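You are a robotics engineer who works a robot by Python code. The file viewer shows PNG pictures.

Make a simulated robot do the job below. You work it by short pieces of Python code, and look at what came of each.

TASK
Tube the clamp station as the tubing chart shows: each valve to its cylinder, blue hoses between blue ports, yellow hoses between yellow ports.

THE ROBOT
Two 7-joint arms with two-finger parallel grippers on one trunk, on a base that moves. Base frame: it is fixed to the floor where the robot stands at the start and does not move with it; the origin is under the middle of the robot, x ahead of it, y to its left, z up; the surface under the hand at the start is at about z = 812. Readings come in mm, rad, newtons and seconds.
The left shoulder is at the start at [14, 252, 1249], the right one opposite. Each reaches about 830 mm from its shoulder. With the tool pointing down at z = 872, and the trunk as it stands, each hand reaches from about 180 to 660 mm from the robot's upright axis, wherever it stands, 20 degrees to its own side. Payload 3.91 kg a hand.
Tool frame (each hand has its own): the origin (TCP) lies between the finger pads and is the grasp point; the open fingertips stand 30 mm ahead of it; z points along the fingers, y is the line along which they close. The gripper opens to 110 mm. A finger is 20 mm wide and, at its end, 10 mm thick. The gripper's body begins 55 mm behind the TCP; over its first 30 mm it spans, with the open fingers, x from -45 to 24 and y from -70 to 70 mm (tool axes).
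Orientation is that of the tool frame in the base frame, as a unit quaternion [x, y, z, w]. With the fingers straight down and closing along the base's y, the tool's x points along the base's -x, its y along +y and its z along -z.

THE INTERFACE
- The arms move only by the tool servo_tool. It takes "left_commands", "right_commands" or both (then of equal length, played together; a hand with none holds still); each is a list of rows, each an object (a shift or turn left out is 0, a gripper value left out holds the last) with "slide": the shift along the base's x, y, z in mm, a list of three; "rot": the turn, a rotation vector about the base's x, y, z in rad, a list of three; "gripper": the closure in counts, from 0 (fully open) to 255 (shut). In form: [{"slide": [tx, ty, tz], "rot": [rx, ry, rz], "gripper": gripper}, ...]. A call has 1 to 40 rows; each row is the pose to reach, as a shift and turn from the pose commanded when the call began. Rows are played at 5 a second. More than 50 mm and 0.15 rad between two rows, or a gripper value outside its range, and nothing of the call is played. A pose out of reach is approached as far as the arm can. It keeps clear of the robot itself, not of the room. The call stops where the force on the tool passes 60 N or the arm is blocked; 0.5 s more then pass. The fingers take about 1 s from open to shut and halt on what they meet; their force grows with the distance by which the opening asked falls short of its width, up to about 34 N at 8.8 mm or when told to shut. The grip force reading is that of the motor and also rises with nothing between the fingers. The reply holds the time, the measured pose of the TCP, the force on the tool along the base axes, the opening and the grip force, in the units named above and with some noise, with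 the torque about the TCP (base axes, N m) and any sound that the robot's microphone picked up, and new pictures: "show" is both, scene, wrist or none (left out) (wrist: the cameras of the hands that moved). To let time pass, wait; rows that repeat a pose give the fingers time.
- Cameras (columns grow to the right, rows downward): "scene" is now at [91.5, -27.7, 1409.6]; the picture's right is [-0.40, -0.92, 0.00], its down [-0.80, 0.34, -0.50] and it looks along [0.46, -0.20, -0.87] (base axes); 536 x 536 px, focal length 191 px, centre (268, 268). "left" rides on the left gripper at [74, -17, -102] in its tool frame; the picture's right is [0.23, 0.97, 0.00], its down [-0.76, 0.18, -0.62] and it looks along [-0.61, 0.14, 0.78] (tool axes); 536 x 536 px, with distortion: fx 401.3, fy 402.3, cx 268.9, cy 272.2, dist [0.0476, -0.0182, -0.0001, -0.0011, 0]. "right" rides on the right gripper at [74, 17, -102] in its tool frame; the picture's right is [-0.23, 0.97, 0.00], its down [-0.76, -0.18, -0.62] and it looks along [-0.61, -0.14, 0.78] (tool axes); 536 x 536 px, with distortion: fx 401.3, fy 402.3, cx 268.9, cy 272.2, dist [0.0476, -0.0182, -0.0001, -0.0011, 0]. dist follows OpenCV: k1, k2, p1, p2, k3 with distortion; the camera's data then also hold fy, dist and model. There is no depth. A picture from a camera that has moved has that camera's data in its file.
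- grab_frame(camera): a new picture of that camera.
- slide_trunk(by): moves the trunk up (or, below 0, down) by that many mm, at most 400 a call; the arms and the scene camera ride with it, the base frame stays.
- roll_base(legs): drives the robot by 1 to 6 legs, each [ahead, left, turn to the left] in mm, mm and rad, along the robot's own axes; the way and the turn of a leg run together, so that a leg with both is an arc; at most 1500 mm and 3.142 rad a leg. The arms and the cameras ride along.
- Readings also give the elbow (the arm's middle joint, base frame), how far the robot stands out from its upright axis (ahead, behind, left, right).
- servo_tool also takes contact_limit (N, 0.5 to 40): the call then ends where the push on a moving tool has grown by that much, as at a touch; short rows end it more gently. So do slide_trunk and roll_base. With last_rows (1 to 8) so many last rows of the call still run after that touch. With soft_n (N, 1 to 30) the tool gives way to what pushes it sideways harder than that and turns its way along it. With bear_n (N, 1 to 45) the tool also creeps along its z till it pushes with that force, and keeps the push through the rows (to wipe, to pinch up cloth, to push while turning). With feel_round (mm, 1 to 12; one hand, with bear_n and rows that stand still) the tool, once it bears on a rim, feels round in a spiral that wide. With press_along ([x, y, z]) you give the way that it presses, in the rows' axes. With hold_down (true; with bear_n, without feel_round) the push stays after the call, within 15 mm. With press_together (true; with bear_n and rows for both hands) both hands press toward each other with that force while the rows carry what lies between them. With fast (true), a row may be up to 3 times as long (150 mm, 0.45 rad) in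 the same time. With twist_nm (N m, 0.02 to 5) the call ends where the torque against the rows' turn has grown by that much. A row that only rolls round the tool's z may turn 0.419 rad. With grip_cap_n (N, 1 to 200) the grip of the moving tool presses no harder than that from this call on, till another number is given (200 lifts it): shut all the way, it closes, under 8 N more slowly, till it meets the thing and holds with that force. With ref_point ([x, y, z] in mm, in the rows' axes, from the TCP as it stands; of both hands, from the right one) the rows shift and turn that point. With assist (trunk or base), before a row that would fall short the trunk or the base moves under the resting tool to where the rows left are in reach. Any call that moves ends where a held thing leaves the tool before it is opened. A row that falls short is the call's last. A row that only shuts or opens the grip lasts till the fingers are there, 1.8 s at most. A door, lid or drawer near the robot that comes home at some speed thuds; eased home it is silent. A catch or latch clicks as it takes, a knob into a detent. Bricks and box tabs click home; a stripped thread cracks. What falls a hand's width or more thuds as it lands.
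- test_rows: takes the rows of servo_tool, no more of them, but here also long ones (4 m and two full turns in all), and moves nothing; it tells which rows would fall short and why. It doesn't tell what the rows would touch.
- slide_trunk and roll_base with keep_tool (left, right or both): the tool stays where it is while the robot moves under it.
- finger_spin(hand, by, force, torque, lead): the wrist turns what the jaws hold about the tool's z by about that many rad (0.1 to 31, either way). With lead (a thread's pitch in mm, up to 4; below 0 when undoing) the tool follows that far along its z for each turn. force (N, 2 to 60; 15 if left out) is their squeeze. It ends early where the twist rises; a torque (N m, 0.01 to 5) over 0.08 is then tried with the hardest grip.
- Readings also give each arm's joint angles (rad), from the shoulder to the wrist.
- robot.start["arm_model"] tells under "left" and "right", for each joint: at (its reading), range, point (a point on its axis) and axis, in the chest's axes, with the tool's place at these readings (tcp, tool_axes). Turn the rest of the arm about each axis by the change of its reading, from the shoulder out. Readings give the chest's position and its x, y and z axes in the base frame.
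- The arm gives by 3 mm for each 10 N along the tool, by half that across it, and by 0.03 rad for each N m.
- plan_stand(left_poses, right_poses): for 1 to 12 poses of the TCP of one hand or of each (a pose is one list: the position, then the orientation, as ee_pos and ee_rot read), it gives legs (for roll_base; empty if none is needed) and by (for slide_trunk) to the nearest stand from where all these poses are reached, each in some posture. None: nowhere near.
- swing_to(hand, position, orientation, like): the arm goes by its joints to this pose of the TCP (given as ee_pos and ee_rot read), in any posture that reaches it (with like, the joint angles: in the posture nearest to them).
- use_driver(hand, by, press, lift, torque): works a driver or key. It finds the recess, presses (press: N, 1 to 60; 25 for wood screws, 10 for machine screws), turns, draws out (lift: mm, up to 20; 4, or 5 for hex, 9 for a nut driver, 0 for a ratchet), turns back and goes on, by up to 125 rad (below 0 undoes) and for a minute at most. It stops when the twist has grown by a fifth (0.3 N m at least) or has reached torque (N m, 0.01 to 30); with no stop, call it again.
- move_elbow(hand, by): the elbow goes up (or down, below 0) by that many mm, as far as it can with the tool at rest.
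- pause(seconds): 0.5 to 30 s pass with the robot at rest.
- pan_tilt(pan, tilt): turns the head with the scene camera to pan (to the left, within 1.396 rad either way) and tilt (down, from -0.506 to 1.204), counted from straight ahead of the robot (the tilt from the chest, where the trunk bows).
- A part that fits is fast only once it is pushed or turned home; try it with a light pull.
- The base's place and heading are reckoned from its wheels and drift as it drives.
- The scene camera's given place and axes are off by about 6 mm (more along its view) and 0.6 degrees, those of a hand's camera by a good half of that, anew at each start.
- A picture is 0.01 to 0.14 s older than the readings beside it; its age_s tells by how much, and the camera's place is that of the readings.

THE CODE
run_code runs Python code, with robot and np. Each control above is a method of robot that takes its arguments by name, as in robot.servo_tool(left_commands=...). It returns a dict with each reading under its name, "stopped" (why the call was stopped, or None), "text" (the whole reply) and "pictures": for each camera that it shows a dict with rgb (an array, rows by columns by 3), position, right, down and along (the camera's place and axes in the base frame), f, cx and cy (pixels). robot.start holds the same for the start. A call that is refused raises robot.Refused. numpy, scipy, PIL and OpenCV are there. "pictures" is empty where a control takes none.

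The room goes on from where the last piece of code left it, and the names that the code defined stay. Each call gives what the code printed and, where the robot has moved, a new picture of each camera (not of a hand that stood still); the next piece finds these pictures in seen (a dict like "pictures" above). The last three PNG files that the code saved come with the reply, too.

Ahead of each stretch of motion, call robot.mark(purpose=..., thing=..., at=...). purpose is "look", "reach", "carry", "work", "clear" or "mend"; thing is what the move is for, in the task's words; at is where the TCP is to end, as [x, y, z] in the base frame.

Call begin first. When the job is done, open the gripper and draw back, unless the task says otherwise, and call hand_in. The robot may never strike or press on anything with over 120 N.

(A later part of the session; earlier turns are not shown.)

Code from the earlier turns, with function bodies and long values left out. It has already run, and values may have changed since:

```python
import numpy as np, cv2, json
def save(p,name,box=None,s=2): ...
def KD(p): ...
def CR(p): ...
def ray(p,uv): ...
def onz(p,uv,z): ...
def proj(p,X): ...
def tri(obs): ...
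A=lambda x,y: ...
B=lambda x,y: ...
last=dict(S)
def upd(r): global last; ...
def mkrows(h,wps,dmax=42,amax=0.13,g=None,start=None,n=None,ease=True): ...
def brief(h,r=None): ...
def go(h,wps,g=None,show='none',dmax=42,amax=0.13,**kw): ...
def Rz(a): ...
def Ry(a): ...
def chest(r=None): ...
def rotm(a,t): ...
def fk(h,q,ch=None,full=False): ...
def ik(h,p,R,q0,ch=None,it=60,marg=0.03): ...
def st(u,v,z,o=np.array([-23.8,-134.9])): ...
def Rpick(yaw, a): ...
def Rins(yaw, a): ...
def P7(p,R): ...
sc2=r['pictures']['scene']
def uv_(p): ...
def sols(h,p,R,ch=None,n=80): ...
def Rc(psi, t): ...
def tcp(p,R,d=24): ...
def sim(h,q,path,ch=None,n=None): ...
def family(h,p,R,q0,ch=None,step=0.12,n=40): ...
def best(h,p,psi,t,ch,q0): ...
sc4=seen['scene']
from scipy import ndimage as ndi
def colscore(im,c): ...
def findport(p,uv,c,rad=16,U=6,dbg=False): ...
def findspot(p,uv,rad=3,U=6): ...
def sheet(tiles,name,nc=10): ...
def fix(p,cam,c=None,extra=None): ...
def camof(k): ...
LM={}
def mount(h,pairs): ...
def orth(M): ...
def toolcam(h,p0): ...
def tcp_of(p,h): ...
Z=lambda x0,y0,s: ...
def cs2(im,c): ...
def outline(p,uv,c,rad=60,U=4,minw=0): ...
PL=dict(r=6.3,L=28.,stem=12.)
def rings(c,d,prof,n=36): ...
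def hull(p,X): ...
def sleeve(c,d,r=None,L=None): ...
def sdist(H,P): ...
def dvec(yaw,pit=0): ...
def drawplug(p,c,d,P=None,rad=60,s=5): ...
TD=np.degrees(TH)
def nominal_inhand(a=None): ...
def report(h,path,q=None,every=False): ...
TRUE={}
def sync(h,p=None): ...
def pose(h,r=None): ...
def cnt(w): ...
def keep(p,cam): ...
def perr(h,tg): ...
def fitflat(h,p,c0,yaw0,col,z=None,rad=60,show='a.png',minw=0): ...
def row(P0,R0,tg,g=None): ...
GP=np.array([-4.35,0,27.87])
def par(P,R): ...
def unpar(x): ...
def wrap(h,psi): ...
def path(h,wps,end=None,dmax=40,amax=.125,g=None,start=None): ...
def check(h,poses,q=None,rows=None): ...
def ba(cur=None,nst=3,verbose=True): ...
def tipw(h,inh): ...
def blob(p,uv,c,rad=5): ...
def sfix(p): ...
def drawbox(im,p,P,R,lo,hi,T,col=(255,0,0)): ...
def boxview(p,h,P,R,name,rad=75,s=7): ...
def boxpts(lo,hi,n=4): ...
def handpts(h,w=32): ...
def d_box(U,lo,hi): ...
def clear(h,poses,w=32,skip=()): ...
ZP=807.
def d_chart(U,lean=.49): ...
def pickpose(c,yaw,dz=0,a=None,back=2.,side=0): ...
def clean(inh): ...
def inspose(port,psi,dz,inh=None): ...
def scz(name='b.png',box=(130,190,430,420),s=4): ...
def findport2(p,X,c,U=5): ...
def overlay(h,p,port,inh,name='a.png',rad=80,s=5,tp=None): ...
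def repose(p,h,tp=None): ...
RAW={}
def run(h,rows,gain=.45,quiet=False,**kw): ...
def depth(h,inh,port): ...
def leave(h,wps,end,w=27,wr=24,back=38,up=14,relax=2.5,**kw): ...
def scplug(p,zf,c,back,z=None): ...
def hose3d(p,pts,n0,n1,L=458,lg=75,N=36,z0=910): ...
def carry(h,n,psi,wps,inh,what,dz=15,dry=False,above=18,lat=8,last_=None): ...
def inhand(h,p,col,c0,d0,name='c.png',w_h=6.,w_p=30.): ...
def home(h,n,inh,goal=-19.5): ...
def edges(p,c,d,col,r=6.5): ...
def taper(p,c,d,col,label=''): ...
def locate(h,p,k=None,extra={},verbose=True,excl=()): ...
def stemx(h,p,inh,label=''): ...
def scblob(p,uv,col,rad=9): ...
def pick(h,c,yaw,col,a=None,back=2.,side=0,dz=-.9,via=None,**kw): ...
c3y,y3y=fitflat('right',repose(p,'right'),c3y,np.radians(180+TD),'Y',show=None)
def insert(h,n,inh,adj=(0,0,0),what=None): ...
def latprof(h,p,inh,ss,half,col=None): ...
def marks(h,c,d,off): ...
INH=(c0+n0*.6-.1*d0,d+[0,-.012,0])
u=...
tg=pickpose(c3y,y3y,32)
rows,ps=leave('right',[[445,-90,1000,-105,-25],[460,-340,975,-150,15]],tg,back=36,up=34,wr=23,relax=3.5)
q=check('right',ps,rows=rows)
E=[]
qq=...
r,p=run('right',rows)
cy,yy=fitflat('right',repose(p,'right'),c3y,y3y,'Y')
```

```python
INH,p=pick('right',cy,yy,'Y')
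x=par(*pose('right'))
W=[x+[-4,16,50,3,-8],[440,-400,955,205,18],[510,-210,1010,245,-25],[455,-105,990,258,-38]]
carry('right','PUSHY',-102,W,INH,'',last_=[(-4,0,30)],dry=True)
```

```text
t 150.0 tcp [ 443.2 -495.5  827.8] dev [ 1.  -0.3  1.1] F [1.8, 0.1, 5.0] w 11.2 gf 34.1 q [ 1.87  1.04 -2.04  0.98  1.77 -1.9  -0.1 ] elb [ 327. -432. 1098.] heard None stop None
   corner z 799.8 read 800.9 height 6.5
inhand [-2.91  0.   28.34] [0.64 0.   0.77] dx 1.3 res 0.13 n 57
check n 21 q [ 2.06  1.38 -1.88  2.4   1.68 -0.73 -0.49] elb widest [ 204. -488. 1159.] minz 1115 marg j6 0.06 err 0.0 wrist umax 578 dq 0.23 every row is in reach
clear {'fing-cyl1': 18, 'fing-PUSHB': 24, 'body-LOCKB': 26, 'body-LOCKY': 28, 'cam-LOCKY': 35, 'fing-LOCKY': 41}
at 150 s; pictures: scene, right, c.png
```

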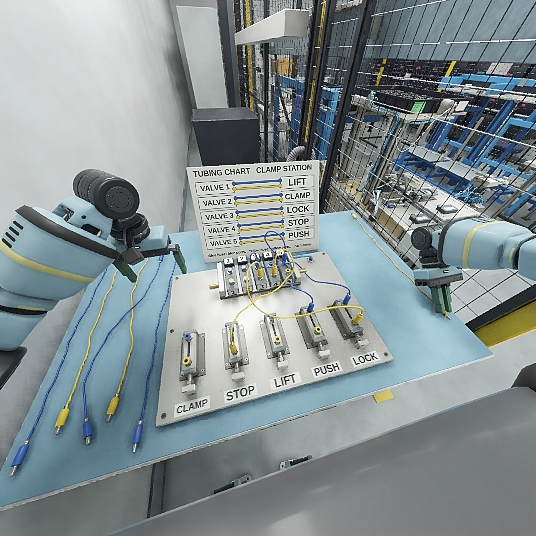

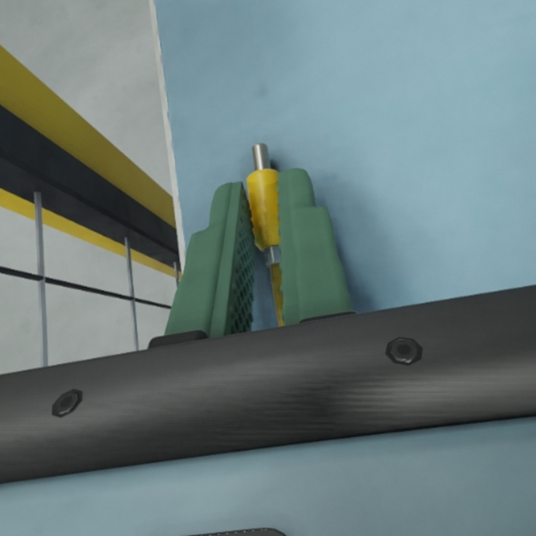

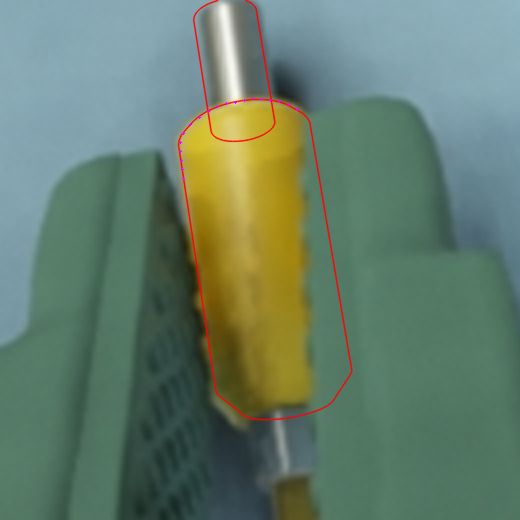

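```python
p=carry('right','PUSHY',-102,W,INH,'yellow hose to the yellow port of PUSH',last_=[(-4,0,30)]);sc=scz()
```

```text
check n 21 q [ 2.06  1.38 -1.88  2.4   1.68 -0.73 -0.49] elb widest [ 204. -488. 1159.] minz 1115 marg j6 0.06 err 0.0 wrist umax 578 dq 0.23 every row is in reach
clear {'fing-cyl1': 18, 'fing-PUSHB': 24, 'body-LOCKB': 26, 'body-LOCKY': 28, 'cam-LOCKY': 35, 'fing-LOCKY': 41}
t 154.7 tcp [ 434.5 -120.8  922.8] dev [ 0.7 -0.9 -0.8] F [-0.1, 0.0, -0.3] w 11.6 gf 33.5 q [ 2.03  1.39 -1.86  2.4   1.68 -0.73 -0.51] elb [ 228. -484. 1134.] heard None stop None
seen {'PUSHY': 0.0} shift [-0.16 -0.28 -0.56]
tip-port [ 0.14 -0.66 14.06] axis [ 0.  0. -1.]
at 155 s; pictures: scene, right, a.png, b.png
```

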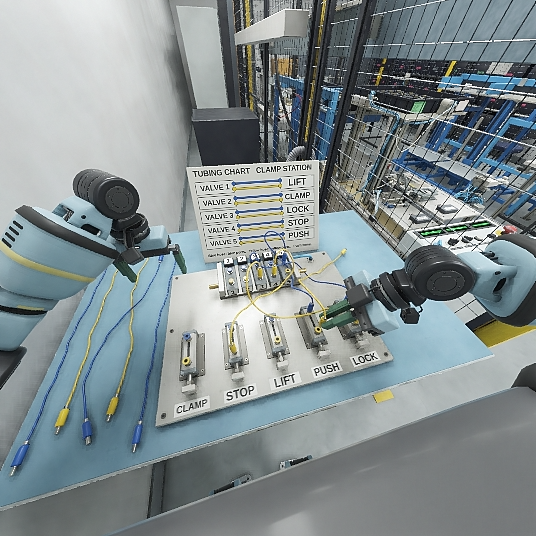

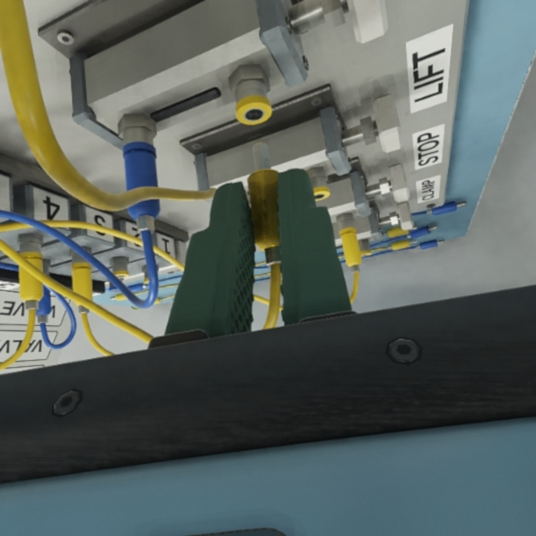

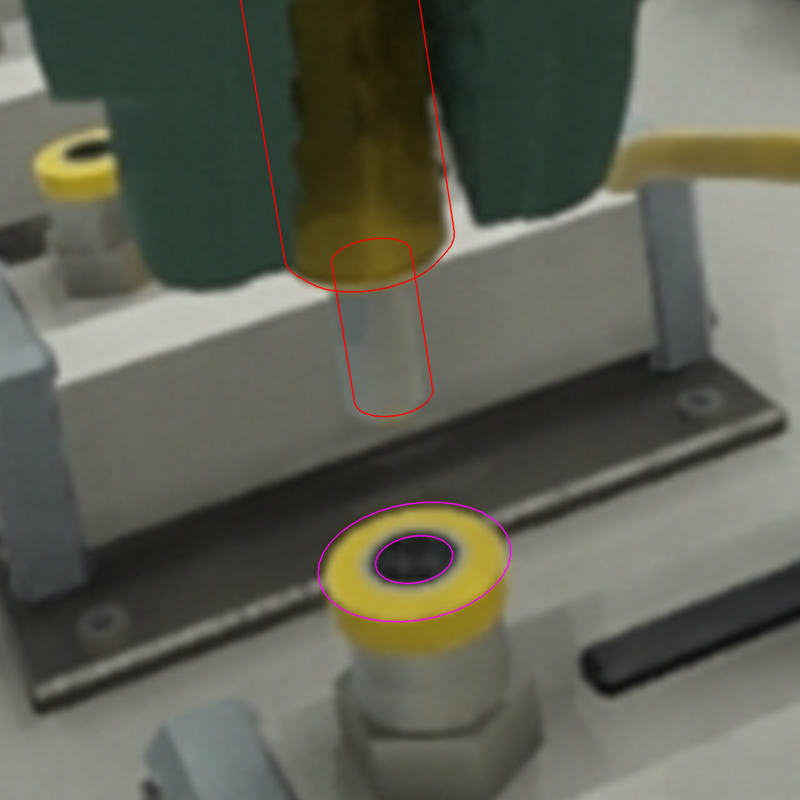

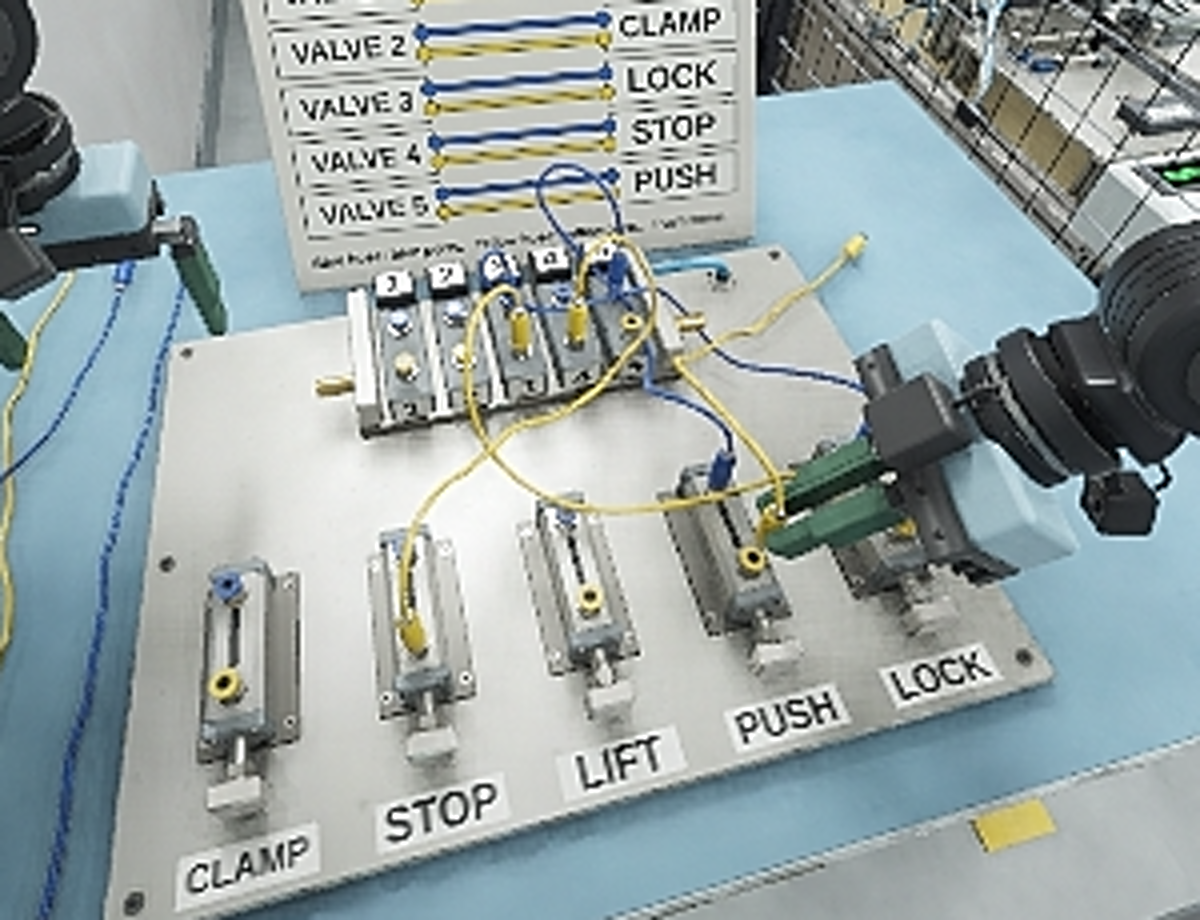

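```python
INH=(INH[0]+[0,.42,0],INH[1])
ok,p=insert('right','PUSHY',INH,what='push the yellow hose into the yellow port of PUSH')
overlay('right',p,LM['PUSHY'],INH,tp=RAW['right']);sc=scz('b.png',(255,205,375,315),8)
```

```text
t 156.5 tcp [ 434.6 -119.9  902.4] dev [0.5 0.2 0.2] F [0.8, -1.7, 3.2] w 11.5 gf 34.2 q [ 1.98  1.37 -1.88  2.38  1.62 -0.68 -0.51] elb [ 232. -484. 1129.] heard None stop None
   depth [ 0.75  0.13 -6.25]
t 157.6 tcp [ 434.3 -120.9  897.3] dev [ 0.  -0.7  8.1] F [-1.9, -2.2, 16.7] w 11.5 gf 34.1 q [ 1.96  1.37 -1.89  2.37  1.62 -0.66 -0.53] elb [ 235. -487. 1124.] heard snap stop None
   depth [  0.49  -0.27 -11.12]
t 158.3 tcp [ 436.  -120.4  897.1] dev [ 1.9 -0.6 -3.5] F [1.7, 1.8, -9.5] w 11.5 gf 34.3 q [ 1.97  1.36 -1.88  2.37  1.61 -0.68 -0.5 ] elb [ 235. -481. 1127.] heard None stop None
   depth [  1.69  -0.89 -11.67]
tip-port [  1.69  -0.89 -11.67] axis [-0.   -0.01 -1.  ]
at 158 s; pictures: scene, right, a.png, b.png
```

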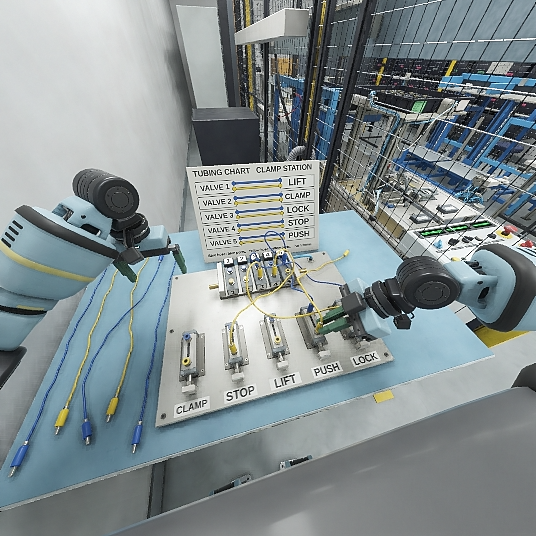

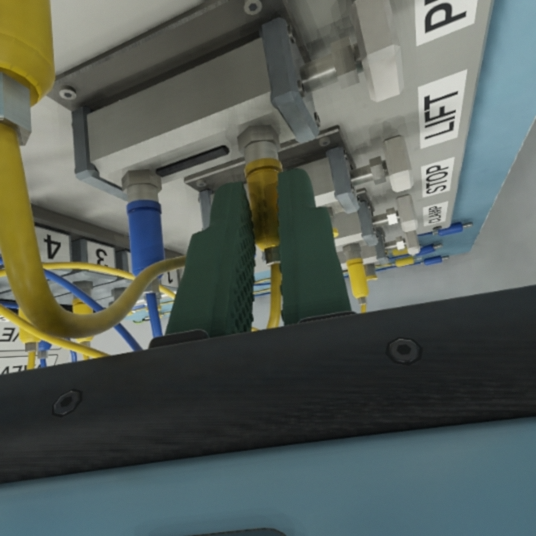

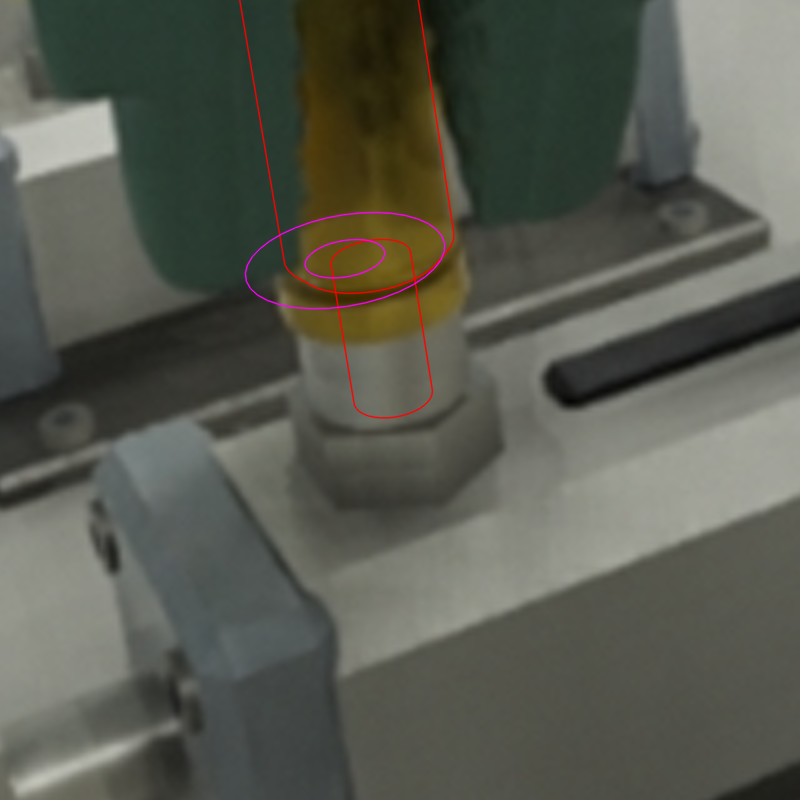

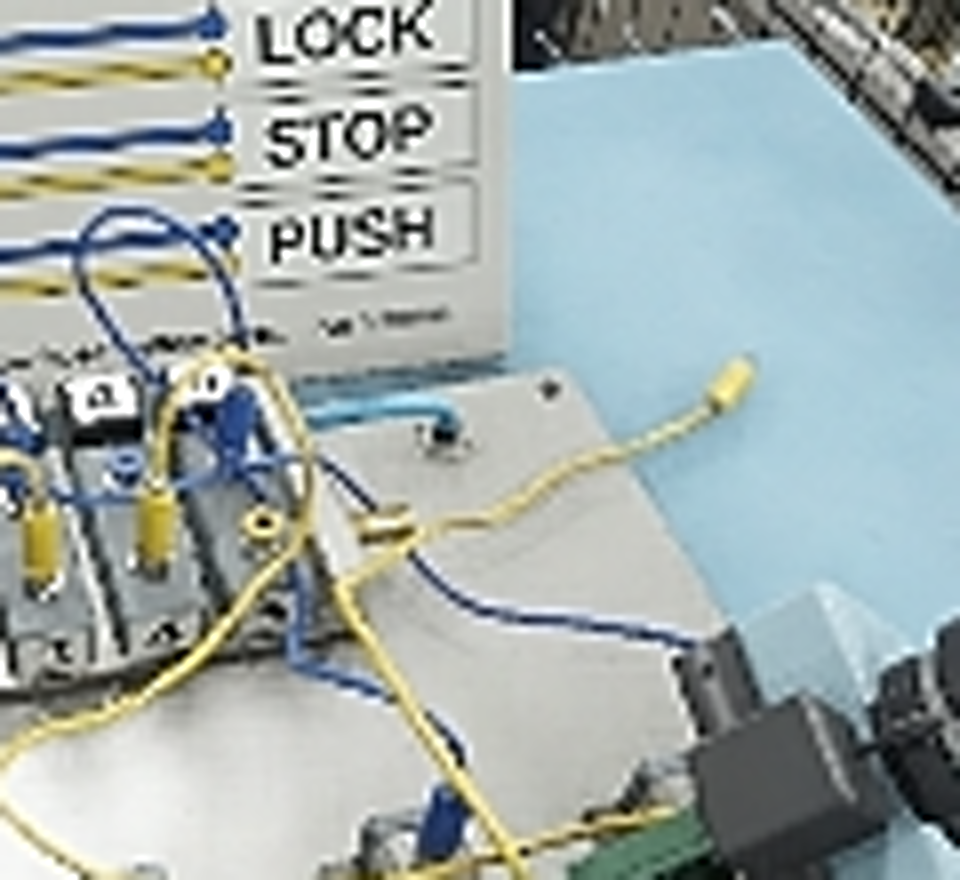

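```python
cf,yf=scplug(sc,Z(255,205,8),(733,385),(700,418));clear('right',[pickpose(cf,yf)],27)
tg=pickpose(cf,yf,45)
rows,ps=leave('right',[[470,-210,1005,-92,-22],[630,-300,945,-62,28]],tg,back=24,up=42,wr=22,relax=3.5)
check('right',ps,rows=rows);clear('right',ps,24,skip=('PUSHY',))
robot.mark(purpose='reach',thing='far plug of the third yellow hose',at=pickpose(cf,yf)[0].tolist())
r,p=run('right',rows);perr('right',tg)
cf,yf=fitflat('right',repose(p,'right'),cf,yf,'Y');sc=scz();clear('right',[pickpose(cf,yf)],27)
```

```text
scene plug [ 706.5  -346.66  807.  ] yaw -59
clear {'motor-plate': 16, 'motor-table': 27, 'body-plate': 33, 'body-supply': 34, 'motor-supply': 34, 'fing-plate': 35}
check n 18 q [ 2.03  0.76 -2.02  1.51  0.74 -1.44 -1.09] elb widest [ 189. -492. 1143.] minz 1128 marg j4 0.12 err 0.0 wrist umax 623 dq 0.19 every row is in reach
clear {'fing-PUSHB': 25, 'fing-cyl1': 37, 'body-LOCKY': 43, 'body-LOCKB': 43, 'fing-LOCKY': 44, 'fing-LOCKB': 52}
t 162.8 tcp [ 697.3 -331.4  874.8] dev [ 0.1 -0.7  2.1] F [-0.7, 0.3, 0.1] w 27.0 gf 0.1 q [ 2.1   0.76 -2.09  1.53  0.78 -1.42 -1.08] elb [ 403. -371. 1137.] heard None stop None
   pose err [ 0.07 -0.33  0.96] [ 0.52  0.72 -0.34] mrad
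plug [ 705.23 -342.08  807.  ] yaw -53.0 res 0.11 n 199
clear {'motor-plate': 16, 'motor-table': 27, 'fing-plate': 31, 'body-supply': 31, 'body-plate': 33, 'body-table': 44}
at 163 s; pictures: scene, right, a.png, b.png
```

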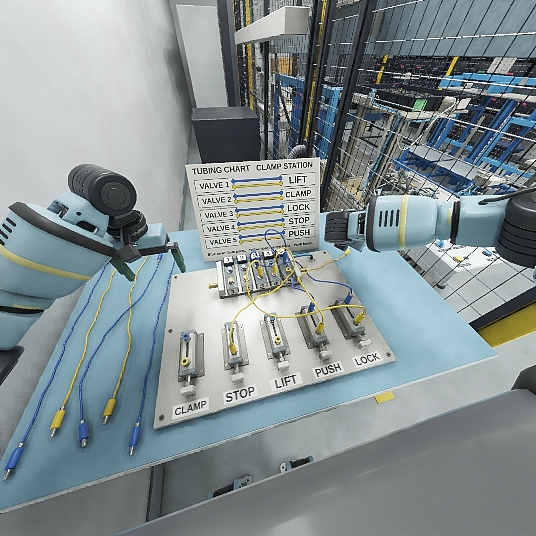

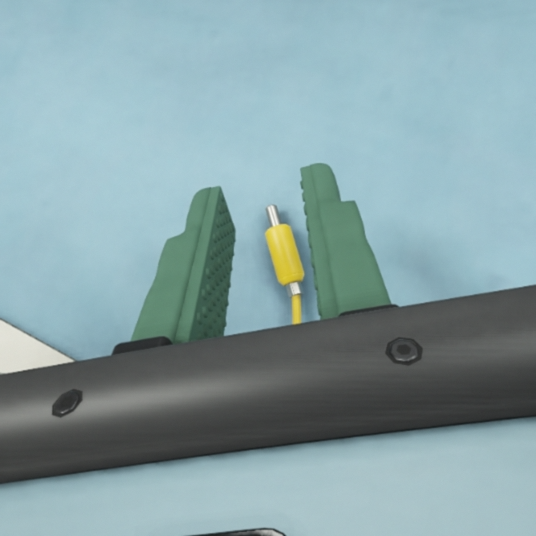

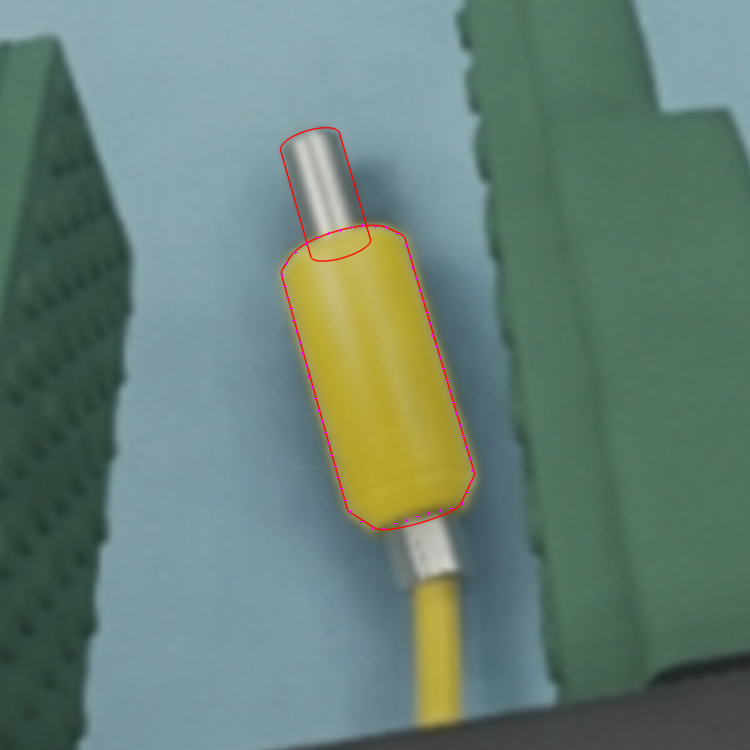

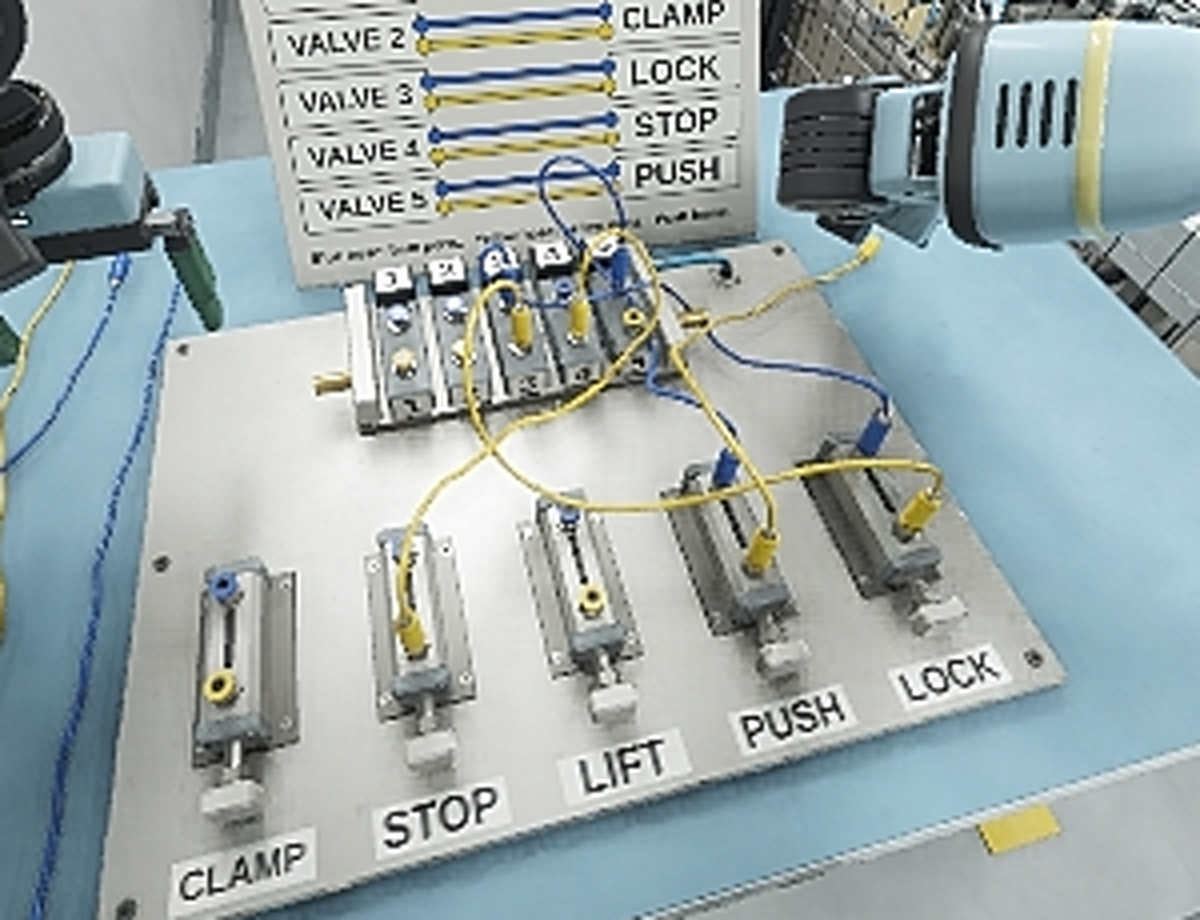

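```python
INH,p=pick('right',cf,yf,'Y')
x=par(*pose('right'))
W=[x+[-6,2,50,0,0],[665,-270,920,-75,5],[635,-190,925,-92,-36]]
p=carry('right','V5Y',-95,W,INH,'yellow hose from PUSH to the yellow port of valve 5',last_=[(-2,-35,8)]);sc=scz()
```

```text
t 164.3 tcp [ 694.1 -327.9  827. ] dev [-0.1 -0.6  0.3] F [-0.7, -0.2, 0.7] w 11.6 gf 34.1 q [ 2.02  0.75 -2.13  1.53  0.67 -1.3  -1.04] elb [ 400. -372. 1117.] heard None stop None
   corner z 799.9 read 800.1 height 6.4
inhand [-3.73  0.   27.52] [0.64 0.   0.77] dx 0.1 res 0.08 n 49
check n 19 q [ 1.93  0.91 -1.61  1.63  2.06 -0.98 -0.97] elb widest [ 341. -429. 1120.] minz 1111 marg j3 0.44 err 0.0 wrist umax 663 dq 0.16 every row is in reach
clear {'fing-V5B': 11, 'fing-valves': 13, 'fing-V4Y': 26, 'fing-silenc': 26, 'fing-V4B': 36, 'fing-solen': 51}
t 168.5 tcp [ 626.2 -106.   924. ] dev [-0.1  0.1 -2.3] F [-0.3, 0.5, 0.0] w 11.6 gf 33.7 q [ 1.93  0.92 -1.61  1.63  2.06 -0.98 -0.97] elb [ 368. -409. 1111.] heard None stop None
no ports seen
no ports seen
tip-port [ 0.01  0.06 13.98] axis [ 0.  0. -1.]
at 169 s; pictures: scene, right, c.png, a.png, b.png
```

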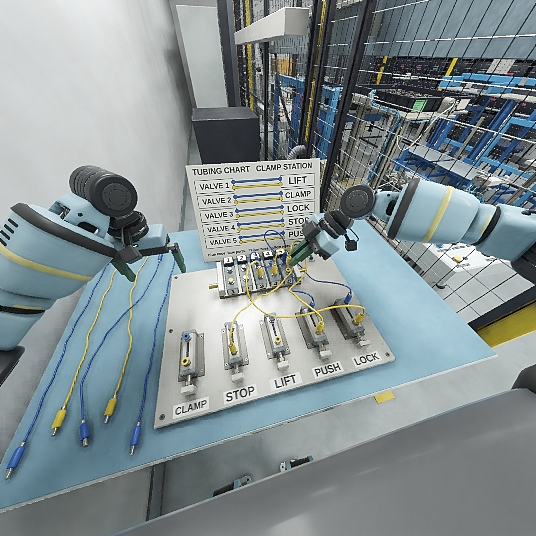

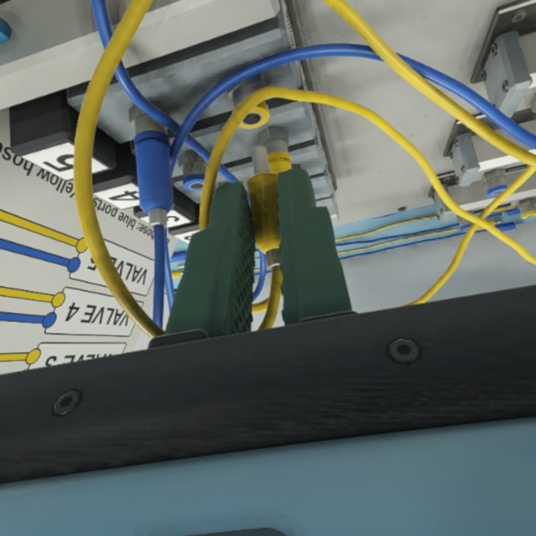

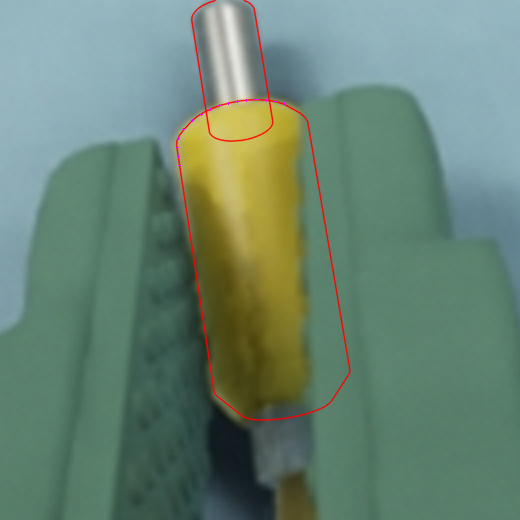

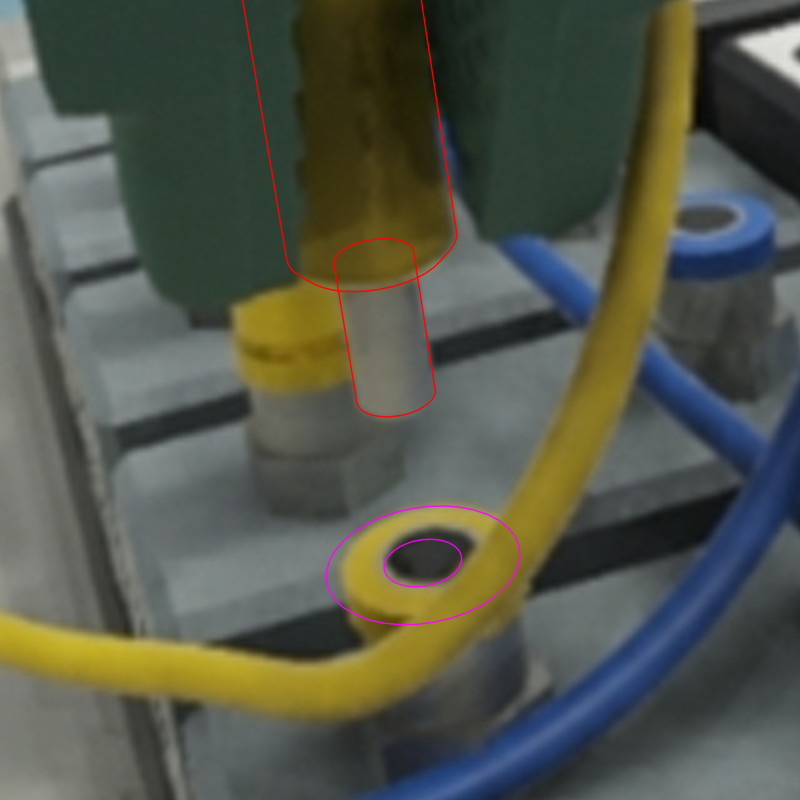

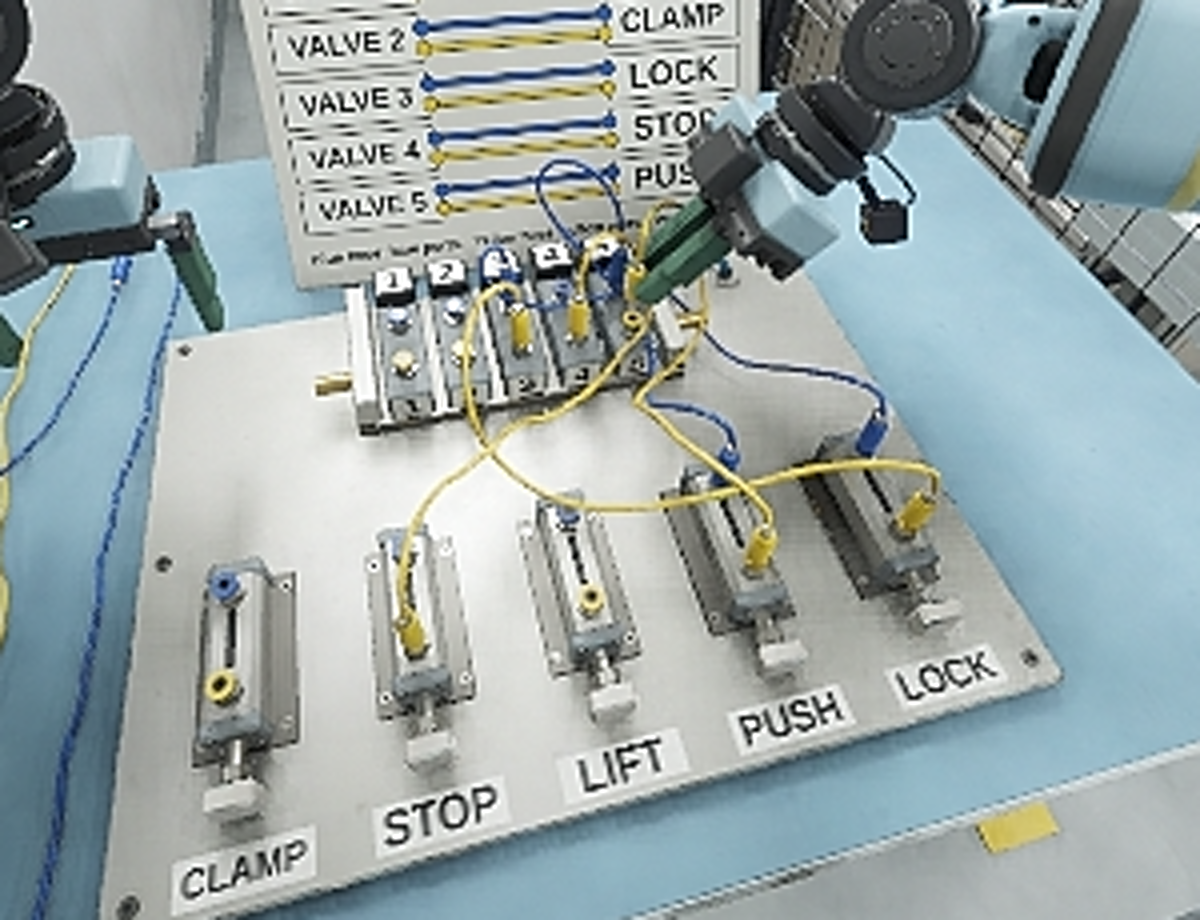

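```python
def flipz(h,p,inh,x,y,rad=80,s=5):
    pf=fix(toolcam(h,p),h);uv=proj(pf,inh[0]+inh[1]*(PL['L']/2+PL['stem']));x0,y0=int(uv[0])-rad,int(uv[1])-rad
    return Z(x0,y0,s)(2*rad*s-1-x,2*rad*s-1-y)
ex={'V5Y':flipz('right',p,INH,433,553),'V4B':flipz('right',p,INH,707,217)}
TRUE['right'],D=locate('right',repose(p,'right'),extra=ex);overlay('right',p,LM['V5Y'],INH,name='b.png')
ok,p=insert('right','V5Y',INH,what='push the yellow hose into the yellow port of valve 5')
overlay('right',p,LM['V5Y'],INH,tp=RAW['right'])
```

```text
seen {'V5Y': 0.2, 'V4B': 0.5} shift [-0.63  0.97 -1.  ]
tip-port [-0.67  1.03 12.97] axis [ 0.  0. -1.]
t 169.9 tcp [ 627.7 -107.2  911.2] dev [ 1.1 -1.4  6.3] F [-2.1, -2.1, 7.5] w 11.6 gf 33.8 q [ 1.89  0.91 -1.61  1.61  2.05 -0.96 -1.  ] elb [ 365. -405. 1102.] heard None stop None
   depth [ 1.34 -1.3  -0.11]
NOT IN
tip-port [ 1.34 -1.3  -0.11] axis [ 0.01  0.   -1.  ]
at 170 s; pictures: scene, right, b.png, a.png
```

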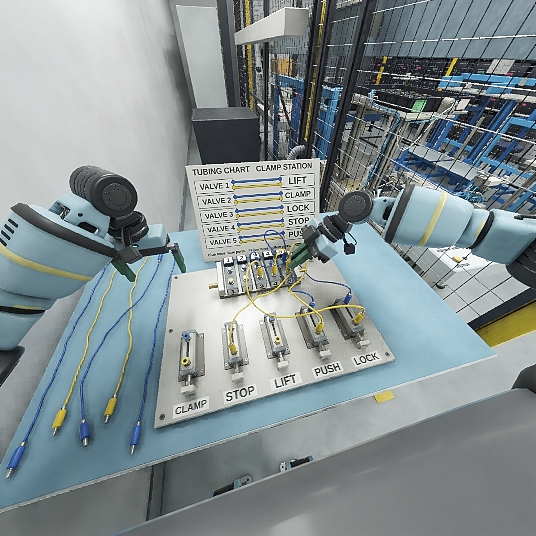

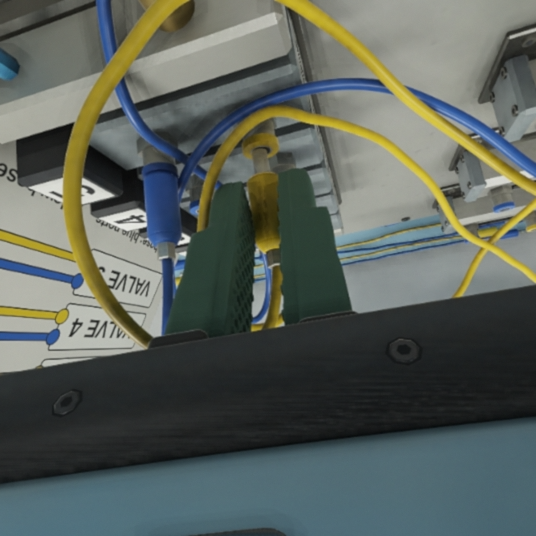

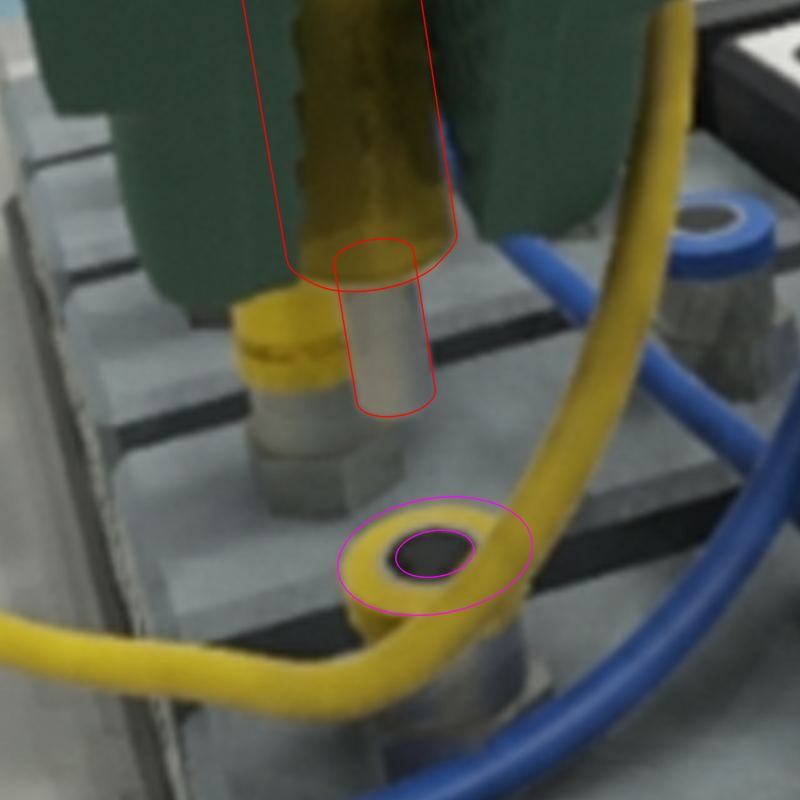

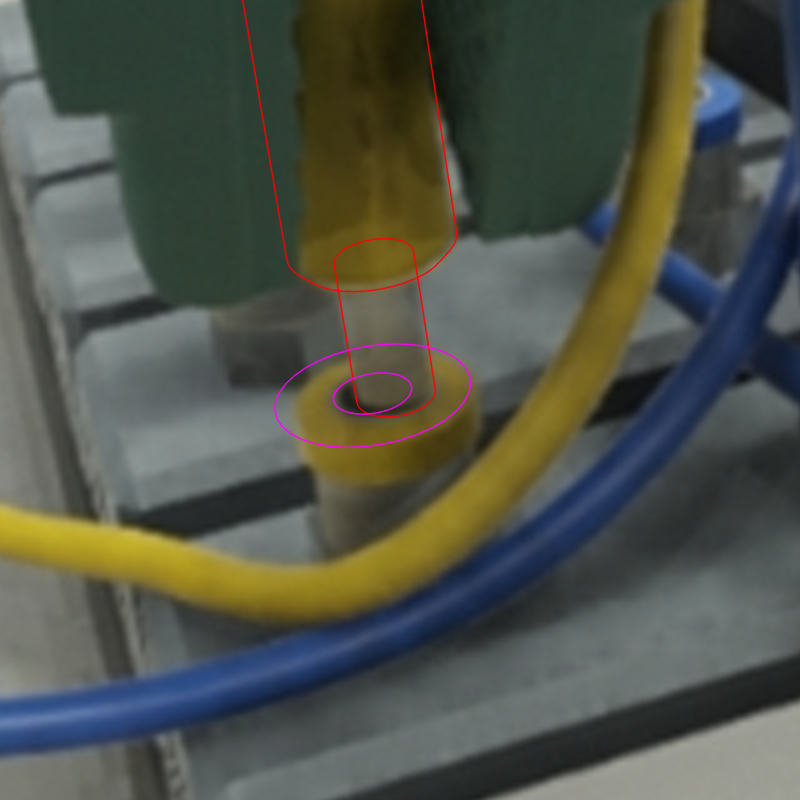

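```python
rows=[{'slide':s} for s in([-.6,-.3,4.5],[-1.1,-.5,3.5],[-1.1,-.5,1.5],[-1.1,-.5,-.5],[-1.1,-.5,-1.5])]
r,p=run('right',rows,gain=0);d=depth('right',INH,LM['V5Y']);print(d)
if d[2]<-2: ok,p=home('right','V5Y',INH)
overlay('right',p,LM['V5Y'],INH,tp=RAW['right'])
```

```text
t 171.2 tcp [ 626.6 -105.9  908.1] dev [1.4 0.7 4.7] F [-0.4, -0.1, 4.9] w 11.6 gf 33.8 q [ 1.89  0.91 -1.6   1.61  2.05 -0.96 -1.  ] elb [ 363. -405. 1099.] heard None stop None
[ 0.38  0.29 -3.2 ]
t 172.5 tcp [ 626.3 -106.3  899.4] dev [1.  0.2 7.5] F [-3.4, -2.5, 12.9] w 11.6 gf 34.1 q [ 1.87  0.9  -1.62  1.59  2.06 -0.94 -1.03] elb [ 368. -404. 1102.] heard snap stop None
   depth [  0.15   0.06 -11.77]
t 173.1 tcp [ 626.9 -106.7  900.2] dev [ 1.6 -0.2 -3.2] F [0.4, -0.9, -8.2] w 11.6 gf 34.2 q [ 1.87  0.9  -1.62  1.6   2.04 -0.95 -1.  ] elb [ 367. -404. 1103.] heard None stop None
   depth [  0.28  -0.96 -11.34]
tip-port [  0.28  -0.96 -11.34] axis [-0.   -0.01 -1.  ]
at 173 s; pictures: scene, right, a.png
```

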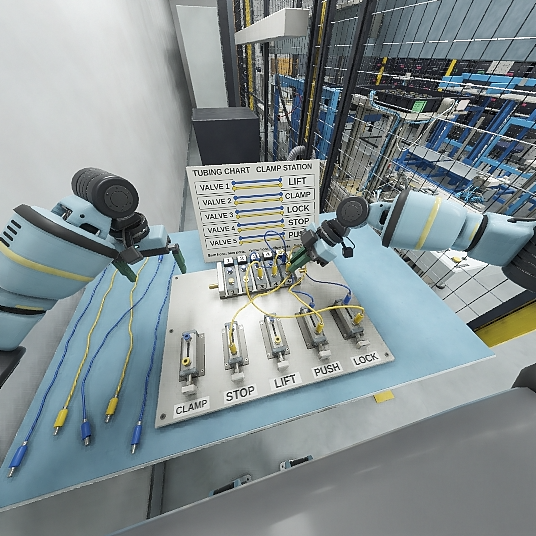

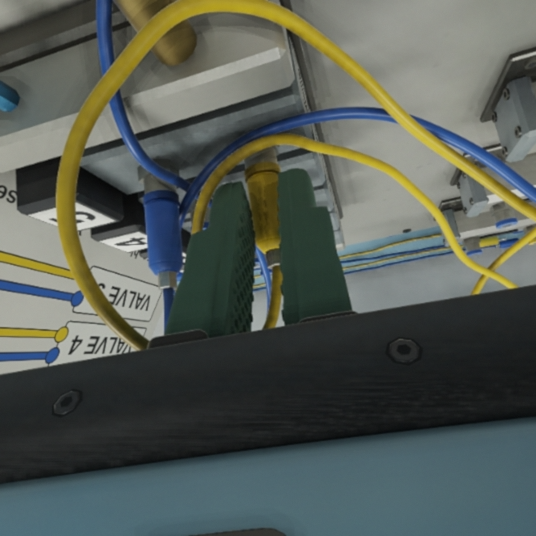

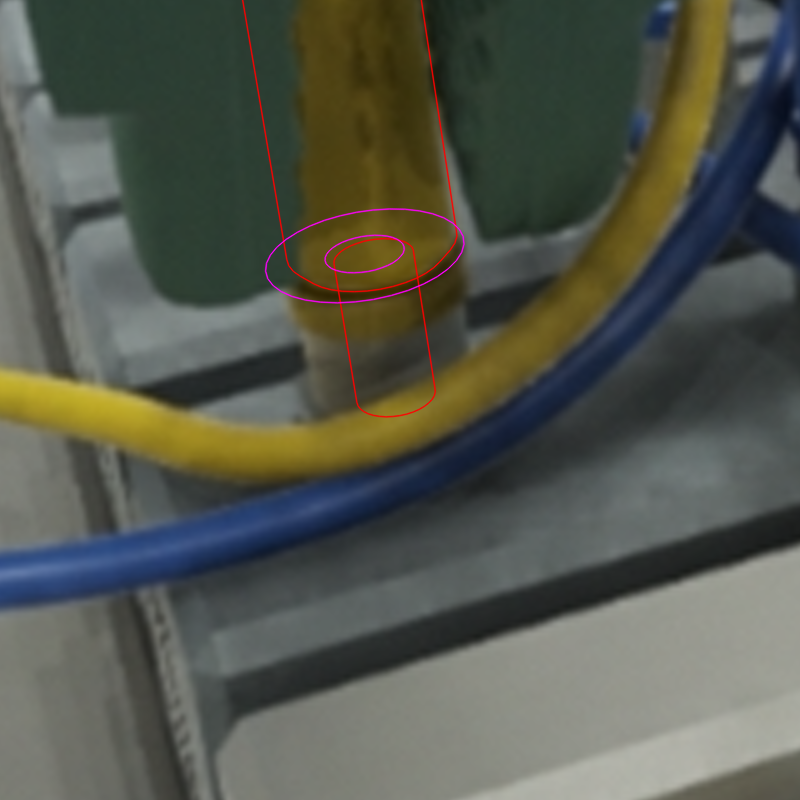

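```python
p4=sfix(sc4)
print('skirting',[uv_(onz(p4,q,0)).round(0) for q in [(153.5,467),(150,518),(164,464),(162,512)]],[uv_(onz(p4,q,100)).round(0) for q in [(153.5,467),(150,518)]])
p2=sfix(sc2);print([uv_(onz(p2,A(*q),0)).round(0) for q in [(358,360),(352,200),(346,360)]])
save(sc4,'a.png',(120,440,220,536),8)
z25=Z(0,200,2.5)
NL={}
for n,a,b in [('b3',(340,587),(349,552)),('y2',(280,516),(290,488)),('b2',(214,575),(210,548)),('y1',(151,548),(163,512)),('b1',(44,640),(63,603))]:
    print(n,end=' ');NL[n]=scplug(sc4,z25,a,b)
for n,q in dict(y1f=(221,433),y2f=(312,425),b2f=(346,455),b3f=(394,448)).items(): print(n,uv_(onz(p2,A(*q),ZP)))
R=Rc(-100+TD,-25)
for pos in [(670,-160,1010),(690,-170,1000),(650,-140,1020)]:
    P=st(*pos)-R.apply(GP)
    print(pos,[(uv_(e).round(0).tolist(),round(q[5],2)) for q,e in family('right',P,R,last['right_joint angles'],step=.3)])
```

```text
skirting [array([307., 601.,   0.]), array([152., 596.,   0.]), array([305., 555.,   0.]), array([156., 549.,   0.])] [array([305., 560., 100.]), array([162., 555., 100.])]
[array([2220.,  534.,    0.]), array([3095.,  528.,    0.]), array([2228.,  567.,    0.])]
b3 scene plug [348.42 307.56 807.  ] yaw 175
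y2 scene plug [408.63 364.04 807.  ] yaw 175
b2 scene plug [380.09 403.23 807.  ] yaw -152
y1 scene plug [410.92 457.5  807.  ] yaw 185
b1 scene plug [369.88 508.84 807.  ] yaw 179
y1f [903.89 448.76 807.  ]
y2f [895.54 350.29 807.  ]
b2f [837.93 314.22 807.  ]
b3f [837.76 262.54 807.  ]
(670, -160, 1010) [([372.0, -355.0, 1283.0], np.float64(-1.04)), ([372.0, -371.0, 1258.0], np.float64(-1.11)), ([373.0, -382.0, 1232.0], np.float64(-1.19)), ([375.0, -389.0, 1206.0], np.float64(-1.27)), ([378.0, -392.0, 1179.0], np.float64(-1.36)), ([382.0, -391.0, 1152.0], np.float64(-1.45)), ([386.0, -387.0, 1125.0], np.float64(-1.55)), ([391.0, -377.0, 1098.0], np.float64(-1.65)), ([397.0, -363.0, 1071.0], np.float64(-1.77)), ([404.0, -342.0, 1045.0], np.float64(-1.89))]
(690, -170, 1000) [([385.0, -345.0, 1273.0], np.float64(-1.07)), ([385.0, -361.0, 1249.0], np.float64(-1.13)), ([385.0, -372.0, 1225.0], np.float64(-1.2)), ([387.0, -379.0, 1199.0], np.float64(-1.28)), ([389.0, -382.0, 1174.0], np.float64(-1.37)), ([391.0, -381.0, 1148.0], np.float64(-1.46)), ([395.0, -376.0, 1122.0], np.float64(-1.55)), ([400.0, -367.0, 1096.0], np.float64(-1.66)), ([405.0, -352.0, 1070.0], np.float64(-1.77)), ([411.0, -333.0, 1047.0], np.float64(-1.88))]
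(650, -140, 1020) [([362.0, -358.0, 1295.0], np.float64(-1.01)), ([363.0, -374.0, 1268.0], np.float64(-1.08)), ([366.0, -386.0, 1241.0], np.float64(-1.16)), ([369.0, -394.0, 1213.0], np.float64(-1.25)), ([372.0, -397.0, 1185.0], np.float64(-1.34)), ([377.0, -396.0, 1158.0], np.float64(-1.43)), ([382.0, -391.0, 1130.0], np.float64(-1.53)), ([387.0, -382.0, 1101.0], np.float64(-1.64)), ([394.0, -367.0, 1073.0], np.float64(-1.76)), ([401.0, -346.0, 1045.0], np.float64(-1.89))]
at 173 s; pictures: a.png
```

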